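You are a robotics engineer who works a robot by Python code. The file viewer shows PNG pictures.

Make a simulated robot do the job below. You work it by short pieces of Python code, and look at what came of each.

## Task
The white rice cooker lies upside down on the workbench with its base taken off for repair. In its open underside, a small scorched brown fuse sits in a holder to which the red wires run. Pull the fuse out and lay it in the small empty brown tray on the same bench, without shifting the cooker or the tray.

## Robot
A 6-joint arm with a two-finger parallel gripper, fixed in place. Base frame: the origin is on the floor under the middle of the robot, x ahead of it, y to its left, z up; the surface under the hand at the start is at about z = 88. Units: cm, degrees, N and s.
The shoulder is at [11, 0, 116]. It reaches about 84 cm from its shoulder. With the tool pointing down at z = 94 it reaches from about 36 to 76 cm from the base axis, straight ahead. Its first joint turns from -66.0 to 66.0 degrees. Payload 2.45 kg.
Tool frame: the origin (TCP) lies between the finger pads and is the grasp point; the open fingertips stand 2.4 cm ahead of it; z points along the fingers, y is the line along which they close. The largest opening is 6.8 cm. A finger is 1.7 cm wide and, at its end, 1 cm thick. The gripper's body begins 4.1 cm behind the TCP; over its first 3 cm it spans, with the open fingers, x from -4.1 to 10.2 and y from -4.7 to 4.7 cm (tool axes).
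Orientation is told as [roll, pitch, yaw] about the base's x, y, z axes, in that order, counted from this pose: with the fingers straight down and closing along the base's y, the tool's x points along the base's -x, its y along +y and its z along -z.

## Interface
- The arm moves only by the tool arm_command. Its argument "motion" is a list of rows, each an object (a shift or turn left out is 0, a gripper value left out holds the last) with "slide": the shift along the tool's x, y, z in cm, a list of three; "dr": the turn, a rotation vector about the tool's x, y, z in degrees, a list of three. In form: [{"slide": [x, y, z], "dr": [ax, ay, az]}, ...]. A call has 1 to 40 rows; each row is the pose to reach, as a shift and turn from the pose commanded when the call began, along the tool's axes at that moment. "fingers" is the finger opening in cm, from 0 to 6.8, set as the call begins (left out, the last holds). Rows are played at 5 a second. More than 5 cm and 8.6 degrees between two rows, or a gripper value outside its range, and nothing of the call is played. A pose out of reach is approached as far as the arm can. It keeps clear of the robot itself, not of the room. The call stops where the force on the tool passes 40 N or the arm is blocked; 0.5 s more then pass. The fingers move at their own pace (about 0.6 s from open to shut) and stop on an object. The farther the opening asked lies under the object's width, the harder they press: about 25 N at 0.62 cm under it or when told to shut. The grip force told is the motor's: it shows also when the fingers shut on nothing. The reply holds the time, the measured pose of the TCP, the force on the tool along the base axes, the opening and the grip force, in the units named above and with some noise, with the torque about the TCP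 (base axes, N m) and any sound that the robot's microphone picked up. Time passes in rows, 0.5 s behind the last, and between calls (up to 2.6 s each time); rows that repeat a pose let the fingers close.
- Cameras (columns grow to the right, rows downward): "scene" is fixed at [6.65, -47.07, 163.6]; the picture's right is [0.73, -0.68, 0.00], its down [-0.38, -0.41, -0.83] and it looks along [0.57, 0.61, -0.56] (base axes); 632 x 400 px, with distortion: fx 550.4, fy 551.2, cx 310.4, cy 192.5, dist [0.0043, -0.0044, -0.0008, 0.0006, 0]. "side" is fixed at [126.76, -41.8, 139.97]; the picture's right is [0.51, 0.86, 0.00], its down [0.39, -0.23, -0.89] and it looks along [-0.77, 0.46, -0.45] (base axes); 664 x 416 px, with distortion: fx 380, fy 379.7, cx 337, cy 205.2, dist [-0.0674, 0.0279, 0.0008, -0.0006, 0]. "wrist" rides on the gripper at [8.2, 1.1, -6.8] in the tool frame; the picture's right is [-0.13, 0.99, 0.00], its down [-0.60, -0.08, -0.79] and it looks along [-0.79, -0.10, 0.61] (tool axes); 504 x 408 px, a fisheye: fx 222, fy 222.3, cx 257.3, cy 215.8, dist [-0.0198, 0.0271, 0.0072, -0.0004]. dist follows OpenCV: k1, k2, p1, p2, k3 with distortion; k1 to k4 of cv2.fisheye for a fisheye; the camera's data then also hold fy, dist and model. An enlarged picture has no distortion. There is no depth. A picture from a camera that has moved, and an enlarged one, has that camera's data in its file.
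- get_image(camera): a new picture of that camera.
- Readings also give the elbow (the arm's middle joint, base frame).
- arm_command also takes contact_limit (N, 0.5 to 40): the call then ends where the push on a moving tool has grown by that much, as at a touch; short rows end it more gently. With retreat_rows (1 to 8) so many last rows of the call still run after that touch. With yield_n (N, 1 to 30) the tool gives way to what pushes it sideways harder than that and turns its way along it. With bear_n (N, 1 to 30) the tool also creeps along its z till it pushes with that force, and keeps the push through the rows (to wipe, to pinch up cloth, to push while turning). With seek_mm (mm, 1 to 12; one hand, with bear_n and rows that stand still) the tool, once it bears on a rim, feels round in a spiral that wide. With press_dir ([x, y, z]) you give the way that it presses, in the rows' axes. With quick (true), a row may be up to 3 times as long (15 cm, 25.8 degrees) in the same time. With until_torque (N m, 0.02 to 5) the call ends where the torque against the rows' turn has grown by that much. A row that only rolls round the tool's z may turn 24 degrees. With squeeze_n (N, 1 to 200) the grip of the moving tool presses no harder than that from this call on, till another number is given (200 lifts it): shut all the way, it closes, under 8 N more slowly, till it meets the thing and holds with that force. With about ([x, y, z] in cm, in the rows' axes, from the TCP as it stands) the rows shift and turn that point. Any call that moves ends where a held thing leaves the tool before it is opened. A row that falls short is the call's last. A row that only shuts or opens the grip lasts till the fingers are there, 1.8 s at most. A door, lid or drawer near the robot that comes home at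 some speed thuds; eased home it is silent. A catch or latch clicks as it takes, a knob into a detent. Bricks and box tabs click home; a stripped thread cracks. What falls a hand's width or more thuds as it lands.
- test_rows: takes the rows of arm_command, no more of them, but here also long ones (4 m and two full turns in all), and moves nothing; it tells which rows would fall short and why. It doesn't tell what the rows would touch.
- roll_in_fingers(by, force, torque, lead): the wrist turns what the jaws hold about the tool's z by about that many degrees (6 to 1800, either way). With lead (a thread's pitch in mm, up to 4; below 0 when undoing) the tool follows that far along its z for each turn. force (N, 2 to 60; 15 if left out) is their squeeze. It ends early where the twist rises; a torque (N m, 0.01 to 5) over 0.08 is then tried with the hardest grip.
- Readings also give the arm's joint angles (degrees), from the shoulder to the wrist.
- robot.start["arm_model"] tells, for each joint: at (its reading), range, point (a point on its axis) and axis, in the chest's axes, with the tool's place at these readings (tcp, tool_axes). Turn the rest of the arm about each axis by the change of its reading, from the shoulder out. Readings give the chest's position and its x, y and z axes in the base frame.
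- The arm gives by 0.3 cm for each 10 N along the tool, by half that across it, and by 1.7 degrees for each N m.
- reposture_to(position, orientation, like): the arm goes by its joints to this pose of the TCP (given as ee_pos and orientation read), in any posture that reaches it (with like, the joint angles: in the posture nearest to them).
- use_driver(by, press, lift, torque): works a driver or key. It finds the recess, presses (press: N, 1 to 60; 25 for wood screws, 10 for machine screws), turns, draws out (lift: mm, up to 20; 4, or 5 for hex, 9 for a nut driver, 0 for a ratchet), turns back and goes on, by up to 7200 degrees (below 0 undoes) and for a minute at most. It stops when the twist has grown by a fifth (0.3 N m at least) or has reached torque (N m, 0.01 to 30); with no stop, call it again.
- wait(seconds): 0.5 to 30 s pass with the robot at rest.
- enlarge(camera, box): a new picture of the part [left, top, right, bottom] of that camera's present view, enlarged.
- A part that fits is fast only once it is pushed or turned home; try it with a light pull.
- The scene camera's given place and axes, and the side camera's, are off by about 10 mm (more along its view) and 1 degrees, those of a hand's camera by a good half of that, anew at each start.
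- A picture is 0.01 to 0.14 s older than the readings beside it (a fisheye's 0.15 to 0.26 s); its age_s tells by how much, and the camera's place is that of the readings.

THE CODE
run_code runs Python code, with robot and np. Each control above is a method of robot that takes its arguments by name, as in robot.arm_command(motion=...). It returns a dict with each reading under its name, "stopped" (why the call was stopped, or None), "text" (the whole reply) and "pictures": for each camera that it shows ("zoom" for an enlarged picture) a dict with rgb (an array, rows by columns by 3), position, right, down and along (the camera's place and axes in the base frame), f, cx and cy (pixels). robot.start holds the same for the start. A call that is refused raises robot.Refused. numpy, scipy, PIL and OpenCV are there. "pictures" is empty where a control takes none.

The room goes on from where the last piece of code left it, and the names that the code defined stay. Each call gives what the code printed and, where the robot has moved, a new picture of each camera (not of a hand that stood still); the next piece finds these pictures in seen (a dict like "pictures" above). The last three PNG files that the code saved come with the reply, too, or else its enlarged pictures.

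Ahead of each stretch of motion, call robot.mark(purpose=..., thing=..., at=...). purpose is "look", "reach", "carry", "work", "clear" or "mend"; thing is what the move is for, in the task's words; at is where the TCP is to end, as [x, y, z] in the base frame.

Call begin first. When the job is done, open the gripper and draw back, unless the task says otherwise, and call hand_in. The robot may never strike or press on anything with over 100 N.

Request:
begin()

```text
The code runs in /workdir/runs/start0.
time_s: 0.0
ee_pos: [31.99, 29.6, 126.38]
orientation: [0.0, -0.1, -0.1]
contact_force: [0.0, 0.5, -0.9]
ft_torque: [0.06, -0.01, 0.01]
width: 6.79
finger_force: 0.0
joint angles: [-54.8, -1.5, 0.0, 102.3, 0.0, 79.2, 54.7]
elbow: [12.3, 1.55, 147.64]
chest position: [11.0, -0.02, 115.96]
chest axes: [[1.0, 0.0, 0.0], [0.0, 1.0, 0.0], [0.0, 0.0, 1.0]]
at 0 s; pictures: scene, wrist, side
```

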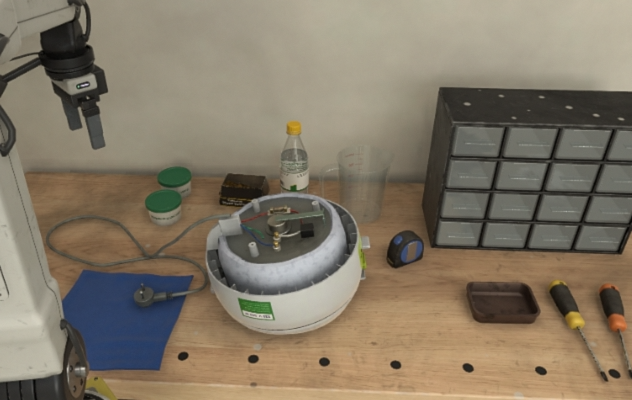

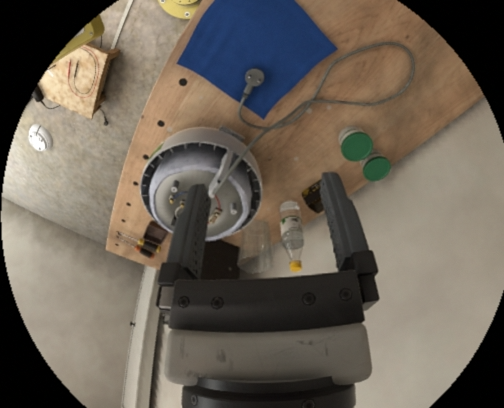

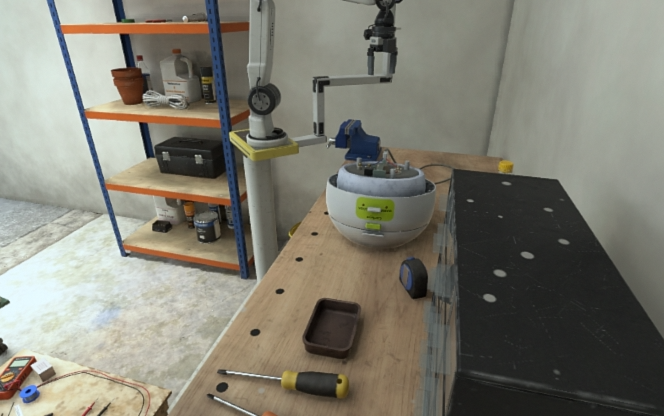

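```python
from PIL import Image
print(robot.start.keys())
print(robot.start['arm_model'])
for k,p in robot.start['pictures'].items():
    print(k,{a:b for a,b in p.items() if a!='rgb'})
z1=robot.enlarge(camera='scene',box=[225,180,335,270])
z2=robot.enlarge(camera='side',box=[335,135,425,200])
z3=robot.enlarge(camera='wrist',box=[150,150,260,250])
for z in (z1,z2,z3):
    p=z['pictures']['zoom']; print(p['rgb'].shape,{a:b for a,b in p.items() if a!='rgb'})
```

```text
dict_keys(['stopped', 'text', 'time_s', 'ee_pos', 'orientation', 'contact_force', 'ft_torque', 'width', 'finger_force', 'joint angles', 'elbow', 'chest position', 'chest axes', 'pictures', 'arm_model'])
{'at': [-54.75, -1.49, 0.0, 102.3, 0.02, 79.18, 54.75], 'range': [[-64.0, 64.0], [-18.0, 155.0], [0.0, 0.0], [2.0, 147.0], [-164.0, 164.0], [-115.0, 115.0], [-172.0, 172.0]], 'point': [[0.0, 0.0, -11.8], [0.0, 0.0, 0.0], [-0.14, -0.2, 9.5], [1.18, 1.67, 31.74], [7.71, 10.92, 32.5], [20.94, 29.64, 28.12], [20.94, 29.64, 21.52]], 'axis': [[0.0, 0.0, -1.0], [-0.8167, 0.5771, 0.0], [0.0, 0.0, 0.0], [-0.8167, 0.5771, 0.0], [0.5669, 0.8022, -0.1876], [-0.8166, 0.5772, 0.0003], [-0.0003, 0.0002, -1.0]], 'slides': [False, False, False, False, False, False, False], 'tcp': [20.94, 29.64, 10.42], 'tool_axes': [[-1.0, -0.0001, 0.0003], [-0.0001, 1.0, 0.0002], [-0.0003, 0.0002, -1.0]]}
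scene {'position': array([  6.65, -47.07, 163.6 ]), 'right': array([ 0.7334, -0.6798,  0.    ]), 'down': array([-0.3777, -0.4075, -0.8315]), 'along': array([ 0.5652,  0.6098, -0.5556]), 'f': 550.4, 'cx': 310.4, 'cy': 192.5, 'fy': 551.2, 'dist': array([ 0.0043, -0.0044, -0.0008,  0.0006,  0.    ]), 'model': 'radial', 'age_s': 0.046}
wrist {'position': array([ 23.59,  30.74, 133.23]), 'right': array([1.302e-01, 9.915e-01, 1.000e-04]), 'down': array([ 0.6056, -0.0796,  0.7918]), 'along': array([ 0.7851, -0.103 , -0.6107]), 'f': 222.0, 'cx': 257.3, 'cy': 215.8, 'fy': 222.3, 'dist': array([-0.0198,  0.0271,  0.0072, -0.0004]), 'model': 'fisheye', 'age_s': 0.209}
side {'position': array([126.76, -41.8 , 139.97]), 'right': array([0.5136, 0.858 , 0.    ]), 'down': array([ 0.3874, -0.2319, -0.8923]), 'along': array([-0.7656,  0.4583, -0.4515]), 'f': 380.0, 'cx': 337.0, 'cy': 205.2, 'fy': 379.7, 'dist': array([-0.0674,  0.0279,  0.0008, -0.0006,  0.    ]), 'model': 'radial', 'age_s': 0.042}
(396, 632, 3) {'position': array([  6.65, -47.07, 163.6 ]), 'right': array([ 0.7334, -0.6798,  0.    ]), 'down': array([-0.3777, -0.4075, -0.8315]), 'along': array([ 0.5652,  0.6098, -0.5556]), 'f': 2421.2, 'cx': 449.6, 'cy': 55.0, 'age_s': 0.046}
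(415, 664, 3) {'position': array([126.76, -41.8 , 139.97]), 'right': array([0.5136, 0.858 , 0.    ]), 'down': array([ 0.3874, -0.2319, -0.8923]), 'along': array([-0.7656,  0.4583, -0.4515]), 'f': 2404.5, 'cx': 58.1, 'cy': 447.6, 'age_s': 0.042}
(504, 504, 3) {'position': array([ 23.59,  30.74, 133.23]), 'right': array([1.302e-01, 9.915e-01, 1.000e-04]), 'down': array([ 0.6056, -0.0796,  0.7918]), 'along': array([ 0.7851, -0.103 , -0.6107]), 'f': 904.5, 'cx': 492.5, 'cy': 326.1, 'age_s': 0.209}
at 0 s; pictures: 002_zoom.png, 003_zoom.png, 004_zoom.png
```

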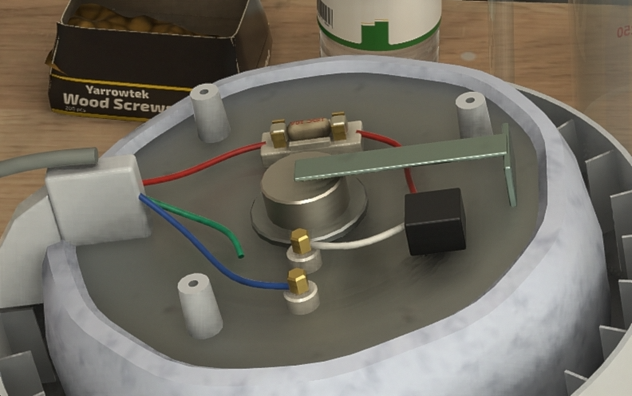

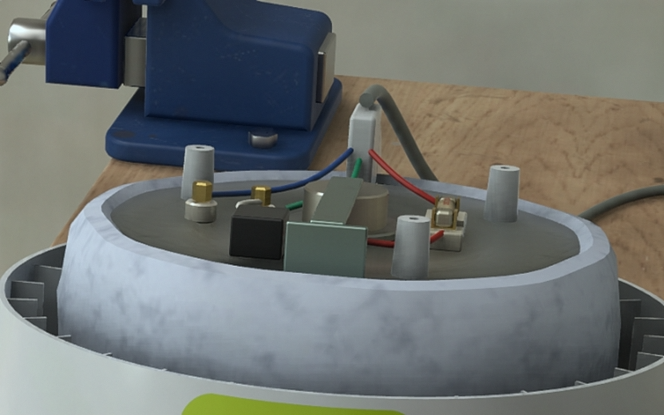

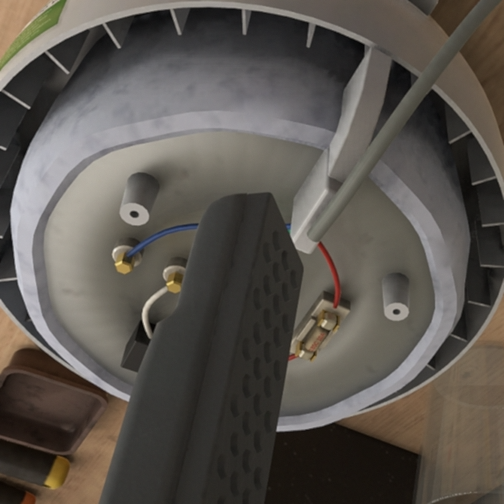

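```python
Z={}
Z['s0']=z1['pictures']['zoom'];Z['d0']=z2['pictures']['zoom'];Z['w0']=z3['pictures']['zoom']
Z['s1']=robot.enlarge(camera='scene',box=[258,196,298,222])['pictures']['zoom']
Z['d1']=robot.enlarge(camera='side',box=[380,158,416,182])['pictures']['zoom']
Z['w1']=robot.enlarge(camera='wrist',box=[197,201,231,235])['pictures']['zoom']
for k in ('s1','d1','w1'):
    p=Z[k]; print(p['rgb'].shape,{a:b for a,b in p.items() if a!='rgb'})
```

```text
(396, 632, 3) {'position': array([  6.65, -47.07, 163.6 ]), 'right': array([ 0.7334, -0.6798,  0.    ]), 'down': array([-0.3777, -0.4075, -0.8315]), 'along': array([ 0.5652,  0.6098, -0.5556]), 'f': 8365.0, 'cx': 808.7, 'cy': -53.1, 'age_s': 0.046}
(415, 664, 3) {'position': array([126.76, -41.8 , 139.97]), 'right': array([0.5136, 0.858 , 0.    ]), 'down': array([ 0.3874, -0.2319, -0.8923]), 'along': array([-0.7656,  0.4583, -0.4515]), 'f': 5719.1, 'cx': -589.4, 'cy': 739.2, 'age_s': 0.042}
(504, 504, 3) {'position': array([ 23.59,  30.74, 133.23]), 'right': array([1.302e-01, 9.915e-01, 1.000e-04]), 'down': array([ 0.6056, -0.0796,  0.7918]), 'along': array([ 0.7851, -0.103 , -0.6107]), 'f': 1880.1, 'cx': 626.6, 'cy': 232.5, 'age_s': 0.209}
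at 0 s; pictures: 005_zoom.png, 006_zoom.png, 007_zoom.png
```

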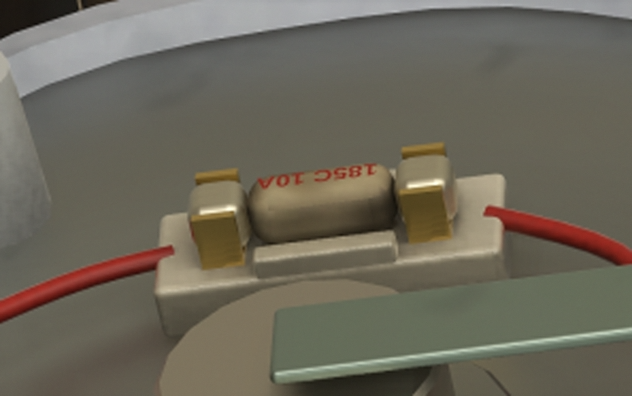

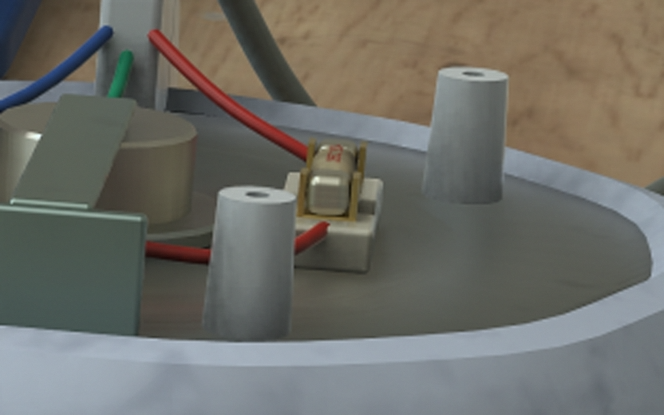

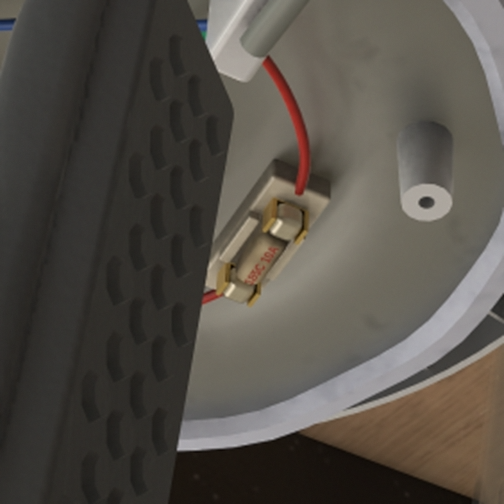

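```python
def ray(p,u,v):
    d=p['along']+p['right']*(u-p['cx'])/p['f']+p['down']*(v-p['cy'])/p.get('fy',p['f'])
    return np.array(p['position'],float),d/np.linalg.norm(d)
def tri(obs):
    A=np.zeros((3,3));b=np.zeros(3);R=[]
    for k,u,v in obs:
        o,d=ray(Z[k],u,v);M=np.eye(3)-np.outer(d,d);A+=M;b+=M@o;R.append((o,M))
    x=np.linalg.solve(A,b)
    return x.round(2),[round(float(np.linalg.norm(M@(x-o))),2) for o,M in R]
def onz(k,u,v,z):
    o,d=ray(Z[k],u,v);return (o+d*(z-o[2])/d[2]).round(2)
print('fuse',tri([('s1',322,200),('d1',334,180),('w1',262,255)]))
print('capA',tri([('s1',218,198),('w1',286,222)]))
print('capB',tri([('s1',425,172),('d1',331,175),('w1',239,287)]))
print('post1',tri([('s0',204,91),('d0',504,168),('w0',396,312)]))
print('post2',tri([('s0',470,100),('d0',414,218)]))
print('post3',tri([('s0',193,284),('d0',199,148),('w0',134,214)]))
print('term1',tri([('s0',297,273),('d0',202,184),('w0',123,266)]))
print('term2',tri([('s0',300,234),('d0',261,188),('w0',175,285)]))
Z['s2']=robot.enlarge(camera='scene',box=[450,265,560,335])['pictures']['zoom']
Z['d2']=robot.enlarge(camera='side',box=[280,285,390,370])['pictures']['zoom']
Z['w2']=robot.enlarge(camera='wrist',box=[120,210,180,270])['pictures']['zoom']
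```

```text
fuse (array([ 58.36,  17.09, 105.42]), [0.39, 0.08, 0.45])
capA (array([ 57.44,  18.01, 105.35]), [0.32, 0.32])
capB (array([ 59.19,  16.3 , 105.84]), [0.35, 0.07, 0.36])
post1 (array([ 56.43,  21.63, 105.84]), [0.34, 0.1, 0.41])
post2 (array([ 62.37,  11.91, 107.38]), [0.18, 0.18])
post3 (array([ 48.39,  12.  , 105.83]), [0.51, 0.1, 0.5])
term1 (array([ 51.71,   9.92, 105.71]), [0.44, 0.11, 0.43])
term2 (array([ 53.31,  11.7 , 105.71]), [0.43, 0.12, 0.42])
at 0 s; pictures: 008_zoom.png, 009_zoom.png, 010_zoom.png
```

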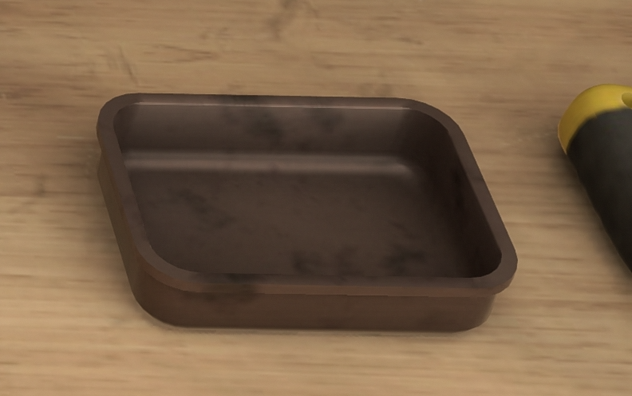

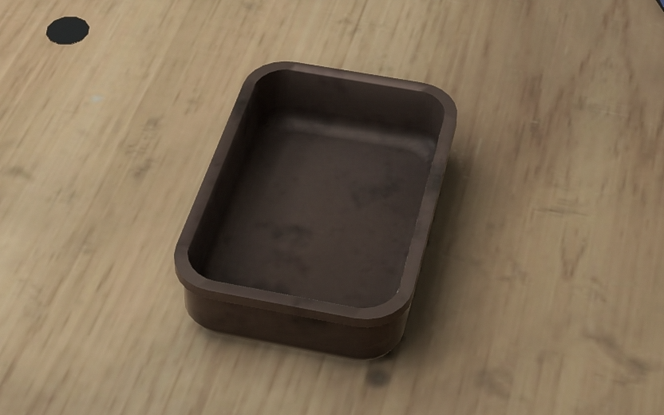

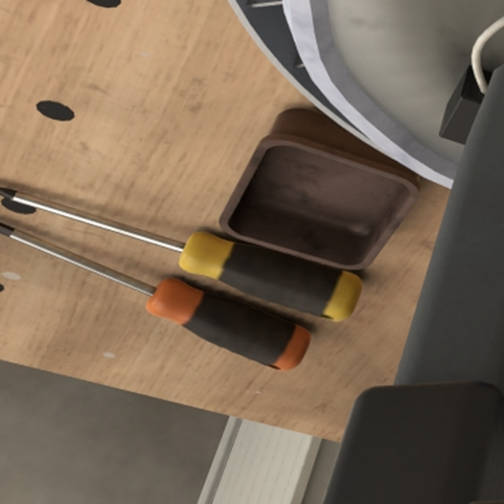

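```python
C=[tri([('s2',145,283),('d2',256,56),('w2',266,130)]),tri([('s2',90,93),('d2',465,88),('w2',427,180)]),tri([('s2',443,99),('d2',404,328),('w2',363,277)]),tri([('s2',531,285),('d2',166,283),('w2',214,229)])]
for c in C: print(c)
P=np.array([c[0] for c in C]);print(P.mean(0),[np.linalg.norm(P[i]-P[(i+1)%4]) for i in range(4)])
C2=[tri([('s2',145,283),('d2',256,56)]),tri([('s2',90,93),('d2',465,88)]),tri([('s2',443,99),('d2',404,328)]),tri([('s2',531,285),('d2',166,283)])]
for c in C2: print(c)
print('fuse axis scene',onz('s1',218,198,105.7),onz('s1',425,172,105.7))
print('fuse axis wrist',onz('w1',286,222,105.7),onz('w1',239,287,105.7))
print('holder scene',[onz('s1',*q,104.8) for q in [(160,215),(504,174),(503,250),(155,293)]])
print('fuse, scene/side',tri([('s1',322,200),('d1',334,180)]))
print('lever tip',tri([('s0',295,163),('d0',362,179)]),tri([('s0',295,179),('d0',333,178)]))
print('lever root',tri([('s0',506,125),('d0',367,229)]),tri([('s0',510,165),('d0',286,222)]))
print('thermo',tri([('s0',305,177),('d0',346,191)]))
print('cable block',tri([('s0',96,156),('d0',367,99)]))
```

```text
(array([ 76.16, -15.5 ,  91.18]), [0.86, 0.22, 0.8])
(array([82.03, -9.37, 91.2 ]), [0.71, 0.22, 0.64])
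(array([ 90.76, -17.72,  91.4 ]), [0.96, 0.13, 0.99])
(array([ 84.92, -23.83,  91.28]), [0.87, 0.23, 0.8])
[ 83.4675 -16.605   91.265 ] [np.float64(8.487296389310325), np.float64(12.082027975468359), np.float64(8.452934401732929), np.float64(12.08869306418192)]
(array([ 75.62, -15.57,  90.82]), [0.38, 0.38])
(array([81.66, -9.46, 90.94]), [0.37, 0.37])
(array([ 90.24, -17.75,  90.8 ]), [0.3, 0.3])
(array([ 84.4 , -23.9 ,  90.85]), [0.39, 0.39])
fuse axis scene [ 56.72  17.31 105.7 ] [ 58.88  16.04 105.7 ]
fuse axis wrist [ 57.52  18.11 105.7 ] [ 59.93  16.23 105.7 ]
holder scene [array([ 56.76,  18.52, 104.8 ]), array([ 60.37,  16.34, 104.8 ]), array([ 59.32,  15.16, 104.8 ]), array([ 55.71,  17.32, 104.8 ])]
fuse, scene/side (array([ 58.13,  17.14, 105.2 ]), [0.1, 0.1])
lever tip (array([ 55.47,  14.84, 106.1 ]), [0.21, 0.21]) (array([ 54.75,  13.96, 106.11]), [0.18, 0.18])
lever root (array([ 62.31,   9.75, 107.33]), [0.22, 0.22]) (array([ 60.39,   7.53, 107.44]), [0.18, 0.18])
thermo (array([ 55.41,  14.15, 105.75]), [0.16, 0.16])
cable block (array([ 49.32,  19.77, 106.83]), [0.18, 0.18])
at 0 s; pictures: none, as the robot has not moved
```

```python
Z['sf']=robot.enlarge(camera='scene',box=[30,60,140,160])['pictures']['zoom']
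Z['df']=robot.enlarge(camera='side',box=[340,10,430,90])['pictures']['zoom']
Z['wf']=robot.enlarge(camera='wrist',box=[160,130,380,300])['pictures']['zoom']
for k in ('sf','df','wf'):
    p=Z[k]; print(p['rgb'].shape,p['f'],p['cx'],p['cy'])
```

```text
(396, 632, 3) 2182.8 1209.8 523.9
(415, 664, 3) 1887.1 88.4 991.3
(504, 504, 3) 436.2 217.0 254.0
at 0 s; pictures: 011_zoom.png, 012_zoom.png, 013_zoom.png
```

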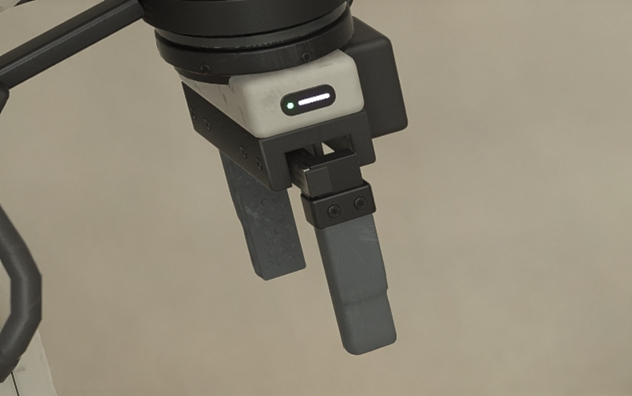

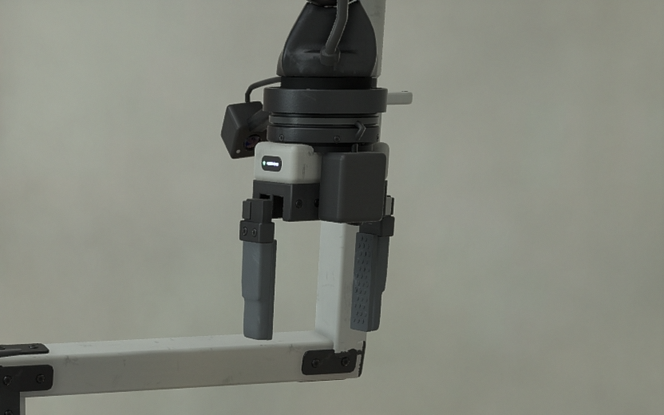

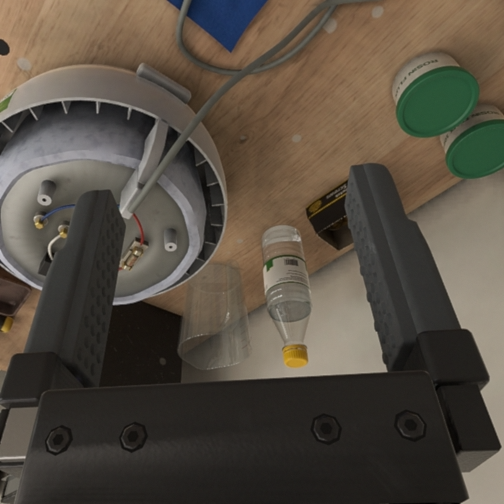

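```python
from scipy.spatial.transform import Rotation as Rot
from PIL import ImageDraw
R0=np.diag([-1.,1,-1])
def Rof(o): return Rot.from_euler('xyz',o,degrees=True).as_matrix()@R0
def pose(r): return np.array(r['ee_pos'],float),Rof(r['orientation'])
def proj(p,X):
    d=np.atleast_2d(X)-p['position'];z=d@p['along']
    return np.c_[p['cx']+p['f']*(d@p['right'])/z,p['cy']+p.get('fy',p['f'])*(d@p['down'])/z]
p0,Rs=pose(robot.start)
Z['wfl']=robot.enlarge(camera='wrist',box=[175,170,235,230])['pictures']['zoom']
Z['wfr']=robot.enlarge(camera='wrist',box=[300,158,360,218])['pictures']['zoom']
def overlay(k,p,R,w,scale=1):
    im=Image.fromarray(Z[k]['rgb']);im=im.resize((im.width*scale,im.height*scale),Image.LANCZOS);d=ImageDraw.Draw(im)
    for s in(-1,1):
        pts=np.array([[.85,s*w/2,2.4],[.85,s*(w/2+1),2.4],[-.85,s*(w/2+1),2.4],[-.85,s*w/2,2.4],[.85,s*w/2,2.4],[.85,s*w/2,-2]])
        q=(proj(Z[k],p+pts@R.T)+.5)*scale-.5
        d.line([tuple(a) for a in q],fill=(255,0,0))
        print(k,s,(q[:4]/scale).round(1).tolist())
    return im
def hcat(ims):
    W=sum(i.width for i in ims);H=max(i.height for i in ims);o=Image.new('RGB',(W,H));x=0
    for i in ims:o.paste(i,(x,0));x+=i.width
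    return o
hcat([overlay('sf',p0,Rs,6.8),overlay('df',p0,Rs,6.8)]).save('a.png')
hcat([overlay('wfl',p0,Rs,6.8),overlay('wfr',p0,Rs,6.8)]).save('b.png')
```

```text
sf -1 [[346.5, 356.9], [358.5, 366.8], [402.3, 351.3], [390.1, 341.6]]
sf 1 [[270.0, 293.5], [259.3, 284.7], [301.5, 271.1], [312.3, 279.7]]
df -1 [[244.6, 339.5], [230.6, 340.7], [247.3, 344.3], [261.3, 343.0]]
df 1 [[336.4, 331.3], [349.5, 330.1], [366.9, 333.4], [353.8, 334.6]]
wfl -1 [[177.1, 42.9], [41.7, 56.8], [132.2, 219.9], [254.8, 208.6]]
wfl 1 [[1162.0, -58.2], [1317.1, -74.1], [1278.9, 114.5], [1140.4, 127.2]]
wfr -1 [[-771.7, 157.2], [-897.1, 170.0], [-813.3, 321.2], [-699.7, 310.7]]
wfr 1 [[140.9, 63.5], [284.5, 48.8], [249.1, 223.5], [120.8, 235.3]]
at 0 s; pictures: a.png, b.png
```

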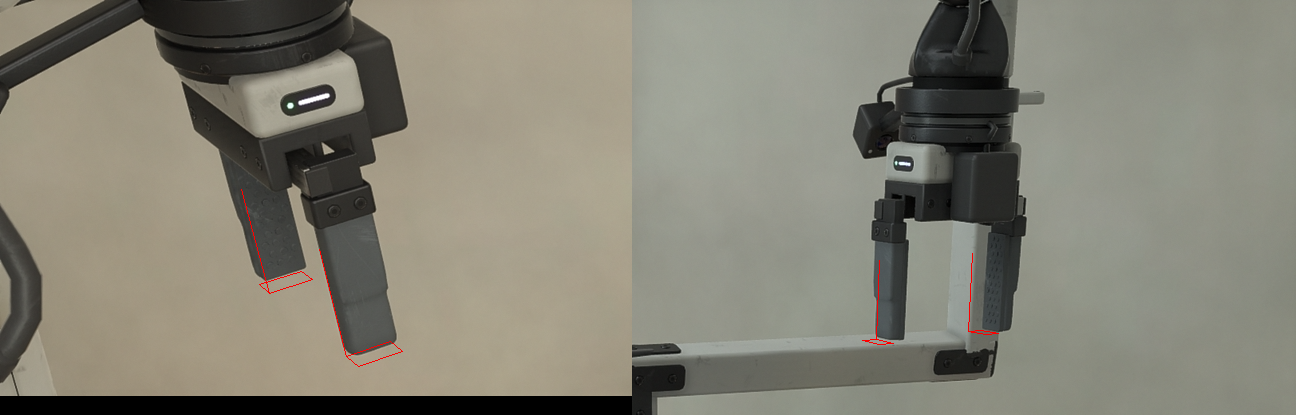

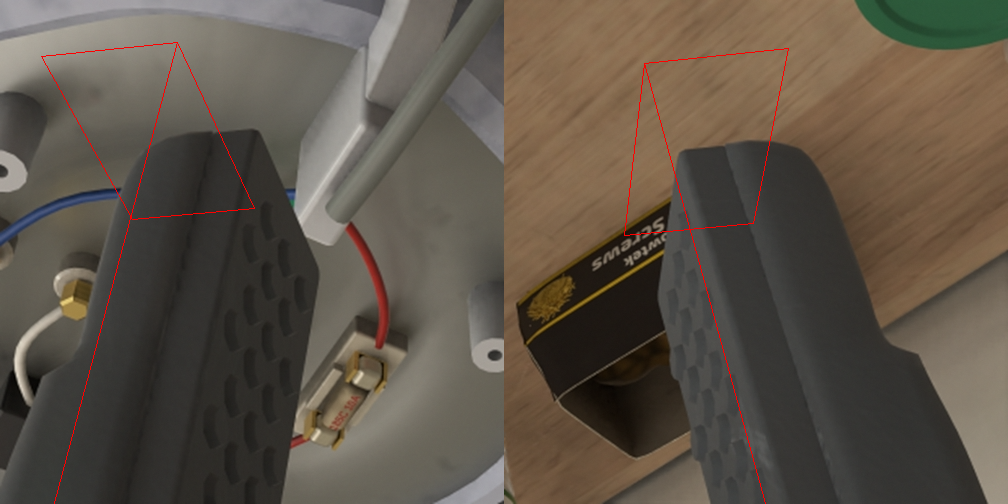

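```python
from scipy.optimize import least_squares
def camfix(k,x):
    p=Z[k];i='sdw'.index(k[0]);c=x[6*i:6*i+6]
    B=np.c_[p['right'],p['down'],p['along']]
    B2=B@Rot.from_rotvec(np.radians(c[3:])).as_matrix()
    q=dict(p);q['position']=p['position']+B@c[:3];q['right'],q['down'],q['along']=B2.T
    return q
def T(p,R,v): return p+R@np.array(v,float)
known=[('wfl',T(p0,Rs,[.8,-3.42,2.38]),258,128,8),('wfl',T(p0,Rs,[-.8,-3.42,2.38]),321,272,8),
('wfr',T(p0,Rs,[.8,3.42,2.38]),174,150,8),('wfr',T(p0,Rs,[-.8,3.42,2.38]),153,297,8),
('sf',T(p0,Rs,[.85,-4.4,2.4]),352,357,3),('sf',T(p0,Rs,[-.85,-4.4,2.4]),398,341,3),('sf',T(p0,Rs,[.85,3.4,2.4]),263,281,3),('sf',T(p0,Rs,[-.85,3.4,2.4]),306,267,3),
('df',T(p0,Rs,[.85,-4.4,2.4]),243.6,337,2),('df',T(p0,Rs,[-.85,4.4,2.4]),380,330,2)]
pts={'fuse':[('s1',322,200),('d1',334,180),('w1',262,255)],
'capA':[('s1',218,196),('w1',288,226)],
'capB':[('s1',425,170),('d1',331,172),('w1',240,289)],
'post1':[('s0',204,91),('d1',473,74),('w1',426,202)],
'post2':[('s0',470,100),('d1',257,194)],
'post3':[('s0',193,284),('d0',199,148),('w0',134,214)],
'term1':[('s0',297,273),('d0',202,184),('w0',123,266)],
'term2':[('s0',300,234),('d0',261,188),('w0',175,285)],
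'wireA':[('s1',172,250),('w1',300,192)],
'wireB':[('s1',487,211),('d1',326,227)],
't0':[('s2',145,283),('d2',256,56),('w2',266,130)],'t1':[('s2',90,93),('d2',465,88),('w2',427,180)],'t2':[('s2',443,99),('d2',404,328),('w2',363,277)],'t3':[('s2',531,285),('d2',166,283),('w2',214,229)]}
def BA(verbose=True):
    names=list(pts);x0=np.r_[np.zeros(18),np.concatenate([tri(pts[n])[0] for n in names])]
    sig=np.r_[[.6,.6,1,.6,.6,.6]*2,[.35,.35,.5,.35,.35,.35]]
    def res(x):
        r=list(x[:18]/sig);cache={}
        def cf(k):
            if k not in cache: cache[k]=camfix(k,x)
            return cache[k]
        for k,X,u,v,s in known: r+=list((proj(cf(k),X)[0]-[u,v])/s)
        for j,n in enumerate(names):
            for k,u,v in pts[n]: r+=list((proj(cf(k),x[18+3*j:21+3*j])[0]-[u,v])/(5 if n in('t0','t1','t2','t3','fuse') else 2))
        return np.array(r)
    s=least_squares(res,x0);P={n:s.x[18+3*j:21+3*j] for j,n in enumerate(names)}
    if verbose:
        print('cost',s.cost,len(s.fun));print(s.x[:18].reshape(3,6).round(2))
        for n in names: print(n,P[n].round(2),[(proj(camfix(k,s.x),P[n])[0]-[u,v]).round(0).tolist() for k,u,v in pts[n]])
    return s.x,P
X,P=BA()
n=np.cross(P['post2']-P['post3'],P['post1']-P['post3']);n/=np.linalg.norm(n);print('normal',n,np.degrees(np.arccos(n[2])),np.degrees(np.arctan2(n[1],n[0])))
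for a,b in(('capA','capB'),('wireA','wireB')):
    d=P[b]-P[a];print(np.linalg.norm(d),np.degrees(np.arctan2(d[1],d[0])),np.degrees(np.arcsin(d[2]/np.linalg.norm(d))))
```

```text
cost 10.80187647287445 114
[[-0.25 -0.19  0.75 -0.13  0.15 -0.62]
 [-0.23 -0.03 -0.31 -0.2  -0.1  -0.45]
 [-0.42 -0.36 -0.63  0.4  -0.02  0.08]]
fuse [ 58.02  16.78 105.21] [[2.0, 1.0], [1.0, -4.0], [2.0, -3.0]]
capA [ 57.11  17.66 105.25] [[-0.0, 1.0], [0.0, 1.0]]
capB [ 58.88  15.95 105.71] [[-1.0, -1.0], [-0.0, 2.0], [-1.0, 2.0]]
post1 [ 56.15  21.29 105.6 ] [[1.0, 1.0], [0.0, -1.0], [0.0, -1.0]]
post2 [ 62.23  11.64 107.36] [[0.0, 0.0], [0.0, -0.0]]
post3 [ 48.07  11.6  105.63] [[1.0, -1.0], [0.0, 0.0], [-1.0, -1.0]]
term1 [ 51.38   9.54 105.53] [[-0.0, 1.0], [0.0, -0.0], [0.0, 0.0]]
term2 [ 52.98  11.33 105.53] [[-0.0, 0.0], [0.0, 0.0], [-0.0, 1.0]]
wireA [ 56.65  17.99 104.52] [[0.0, -1.0], [-0.0, -1.0]]
wireB [ 59.45  15.47 105.08] [[0.0, 1.0], [0.0, -1.0]]
t0 [ 75.92 -15.72  90.95] [[0.0, -1.0], [-2.0, -0.0], [1.0, -2.0]]
t1 [81.84 -9.57 91.01] [[-1.0, -0.0], [-3.0, 1.0], [2.0, 2.0]]
t2 [ 90.56 -17.84  91.07] [[3.0, -1.0], [-0.0, -2.0], [3.0, -6.0]]
t3 [ 84.76 -24.    91.05] [[0.0, -0.0], [-2.0, -1.0], [3.0, -0.0]]
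normal [-0.12037102  0.10370831  0.98729702] 9.142211404681682 139.25272943755527
2.5053183998766366 -43.938577279639944 10.620502057995072
3.810983623201596 -41.965959688113486 8.516991019050423
at 0 s; pictures: none, as the robot has not moved
```

```python
def frame(az,tilt):
    # tool leaning outward by tilt toward azimuth az, closing axis level
    return Rot.from_euler('z',az,degrees=True).as_matrix()@Rot.from_euler('y',-tilt,degrees=True).as_matrix()@R0
def rows_for(poses,pc,Rc):
    return [{'slide':(Rc.T@(p-pc)).round(3).tolist(),'dr':np.degrees(Rot.from_matrix(Rc.T@R).as_rotvec()).round(3).tolist()} for p,R in poses]
def slerp(Ra,Rb,s): return Ra@Rot.from_rotvec(Rot.from_matrix(Ra.T@Rb).as_rotvec()*s).as_matrix()
def bez(cp,s):
    cp=[np.array(c,float) for c in cp]
    while len(cp)>1: cp=[a*(1-s)+b*s for a,b in zip(cp,cp[1:])]
    return cp[0]
def ease(t): return t*t*(3-2*t)
def path(cp,Ra,Rb,n): return [(bez(cp,ease(i/n)),slerp(Ra,Rb,ease(i/n))) for i in range(1,n+1)]
Rg=frame(-42.3,9.1);print(Rg.round(3))
F=np.array([58.02,16.78,105.21])
pre=F-Rg[:,2]*5.6
print(robot.test_rows(motion=rows_for([(pre,Rg),(F-Rg[:,2]*2.1,Rg)],p0,Rs))['text'])
for az in(-42,-28,-15):
  for tl in (20,25,30):
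    Rt=frame(az,tl);tp=np.array([82.2,-16.2,89.4])-Rt[:,2]*2.1
    print(az,tl,robot.test_rows(motion=rows_for([(pre,Rg),(tp+[-3,1,12],Rt),(tp,Rt)],p0,Rs))['text'])
```

```text
[[-0.73   0.673  0.117]
 [ 0.665  0.74  -0.106]
 [-0.158  0.    -0.987]]
every row is in reach
-42 20 would fall short: row 3 (row 3: the arm is stretched; short by 2.7 cm and 0.0 degrees; no clear posture reaches the last pose from here; it does with the tool turned by [1.0, -29.0, 7.0] degrees about the base axes)
-42 25 every row is in reach
-42 30 every row is in reach
-28 20 would fall short: row 3 (row 3: the arm is stretched; short by 1.1 cm and 0.0 degrees; no clear posture reaches the last pose from here; it does with the tool turned by [8.0, -28.0, 7.0] degrees about the base axes)
-28 25 every row is in reach
-28 30 every row is in reach
-15 20 would fall short: row 3 (row 3: the arm is stretched; short by 0.4 cm and 0.0 degrees; no clear posture reaches the last pose from here; it does with the tool turned by [-8.0, -29.0, 0.0] degrees about the base axes)
-15 25 every row is in reach
-15 30 every row is in reach
at 0 s; pictures: scene, wrist, side
```

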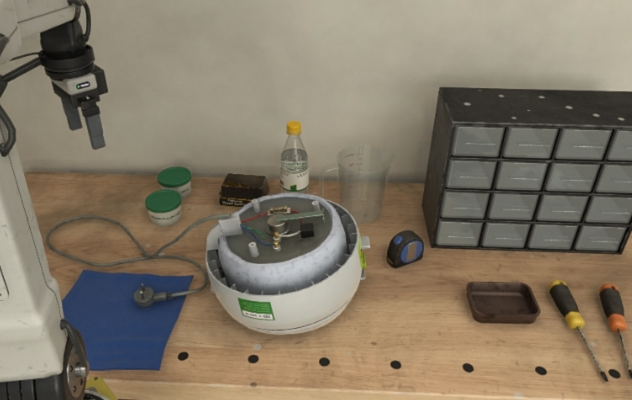

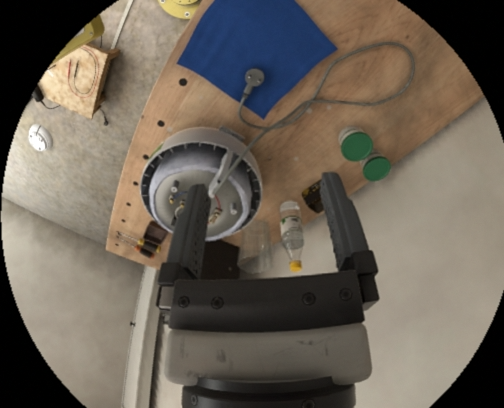

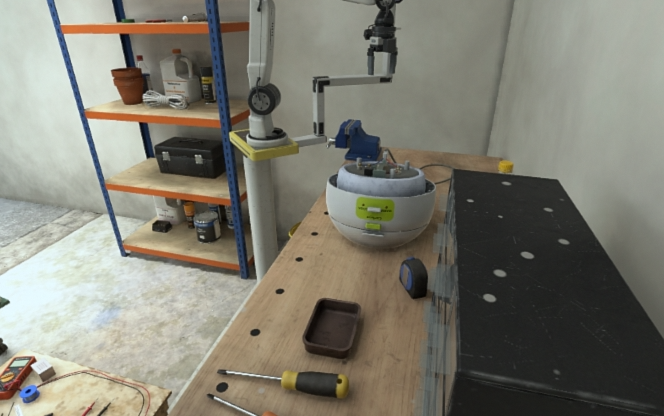

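```python
pre=F-Rg[:,2]*5.0
robot.mark(purpose='reach',thing='scorched brown fuse',at=(F-Rg[:,2]*2.1).round(2).tolist())
ps=path([p0,p0+[11,-5.5,-1.5],pre-Rg[:,2]*9,pre],Rs,Rg,15)
r=robot.arm_command(motion=rows_for(ps,p0,Rs),fingers=1.9)
pc,Rc=pre.copy(),Rg.copy()
print(r['text']);print(pre,Rot.from_matrix(Rg@R0).as_euler('xyz',degrees=True))
a=robot.enlarge(camera='scene',box=[250,180,305,224]);Z['s3']=a['pictures']['zoom'];print(a['text'])
Z['d3']=robot.enlarge(camera='side',box=[378,146,418,180])['pictures']['zoom']
Z['w3']=robot.enlarge(camera='wrist',box=[220,125,300,205])['pictures']['zoom']
```

```text
time_s: 3.4
ee_pos: [57.48, 17.61, 110.05]
orientation: [0.1, -9.2, -42.0]
contact_force: [-0.3, 0.2, -0.2]
ft_torque: [0.03, -0.02, 0.0]
width: 1.87
finger_force: 0.1
joint angles: [-23.6, 28.0, 0.0, 92.7, -10.1, 55.9, 71.1]
elbow: [27.2, 6.99, 142.56]
joints allow a turn about the tool's z of: [100.0, -240.0]
chest position: [11.0, -0.02, 115.96]
chest axes: [[1.0, 0.0, 0.0], [0.0, 1.0, 0.0], [0.0, 0.0, 1.0]]
[ 57.43510688  17.31221179 110.14706903] [  0.   -9.1 -42.3]
8.99 times; it has an f, cx and cy of its own
at 3 s; pictures: scene, wrist, side, 028_zoom.png, 029_zoom.png, 030_zoom.png
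```

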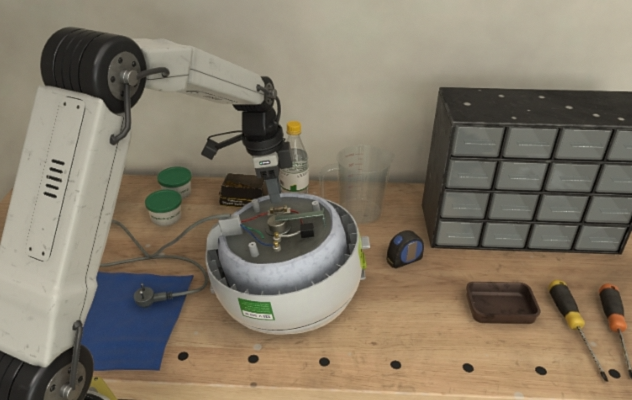

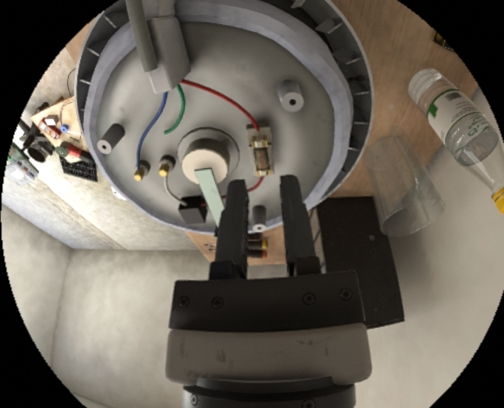

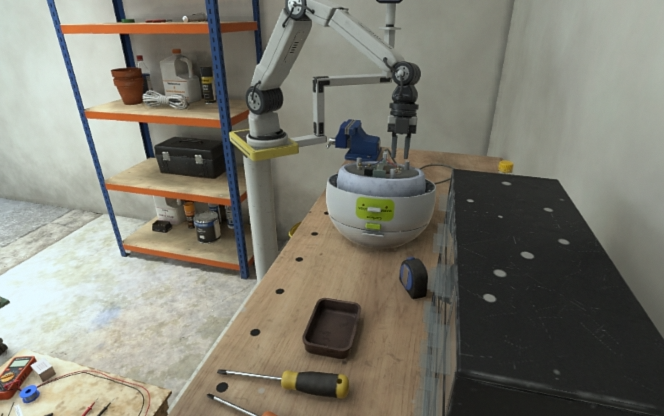

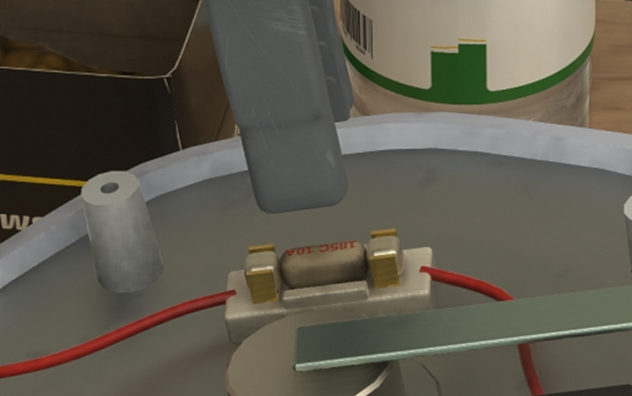

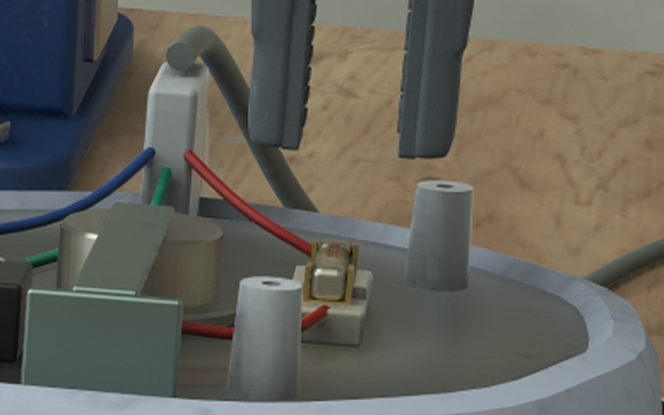

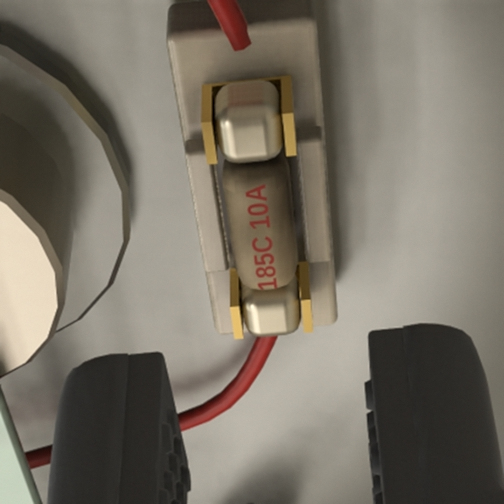

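```python
w=robot.start['pictures']['wrist']
Bw=Rs.T@np.c_[w['right'],w['down'],w['along']];ow=Rs.T@(w['position']-p0);print(Bw.round(4),ow)
for i in range(4):
    g=robot.get_image(camera='wrist');q=g['pictures']['wrist'];print(q['position'],q['along'],q['right'])
print(g.keys(),g['text'])
print(r['pictures'].keys(), [ (v['position']) for v in r['pictures'].values()], Z['w3']['position'],seen['wrist']['position'])
def grid(k,box,scale,step=10):
    im=Image.fromarray(Z[k]['rgb']).crop(box);im=im.resize((im.width*scale,im.height*scale),Image.BICUBIC);d=ImageDraw.Draw(im)
    for u in range(-(-box[0]//step)*step,box[2],step):
        x=(u-box[0]+.5)*scale;d.line([(x,0),(x,6)],fill=(255,255,0))
        if u%(2*step)==0:d.text((x-8,7),str(u),fill=(255,255,0))
        for v in range(-(-box[1]//step)*step,box[3],step):
            if u%(2*step)==0 and v%(2*step)==0: y=(v-box[1]+.5)*scale;d.ellipse([x-1,y-1,x+1,y+1],fill=(0,255,255))
    for v in range(-(-box[1]//step)*step,box[3],step):
        y=(v-box[1]+.5)*scale;d.line([(0,y),(6,y)],fill=(255,255,0))
        if v%(2*step)==0:d.text((8,y-5),str(v),fill=(255,255,0))
    return im
grid('s3',(210,150,450,340),5).save('a.png');grid('d3',(235,100,475,350),4).save('b.png');grid('w3',(140,40,400,380),3).save('c.png')
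```

```text
[[-1.285e-01 -6.071e-01 -7.842e-01]
 [ 9.917e-01 -7.850e-02 -1.016e-01]
 [ 1.000e-04 -7.907e-01  6.121e-01]] [ 8.39000858  1.12533751 -6.86465378]
[ 51.23  24.53 115.5 ] [ 0.5816 -0.6603 -0.4751] [0.7576 0.6523 0.0207]
[ 51.23  24.53 115.5 ] [ 0.5816 -0.6603 -0.4751] [0.7576 0.6523 0.0207]
[ 51.23  24.53 115.5 ] [ 0.5816 -0.6603 -0.4751] [0.7576 0.6523 0.0207]
[ 51.23  24.53 115.5 ] [ 0.5816 -0.6603 -0.4751] [0.7576 0.6523 0.0207]
dict_keys(['stopped', 'text', 'taken', 'pictures']) taken
dict_keys([]) [] [ 51.23  24.53 115.5 ] [ 51.23  24.53 115.5 ]
at 3 s; pictures: a.png, b.png, c.png
```

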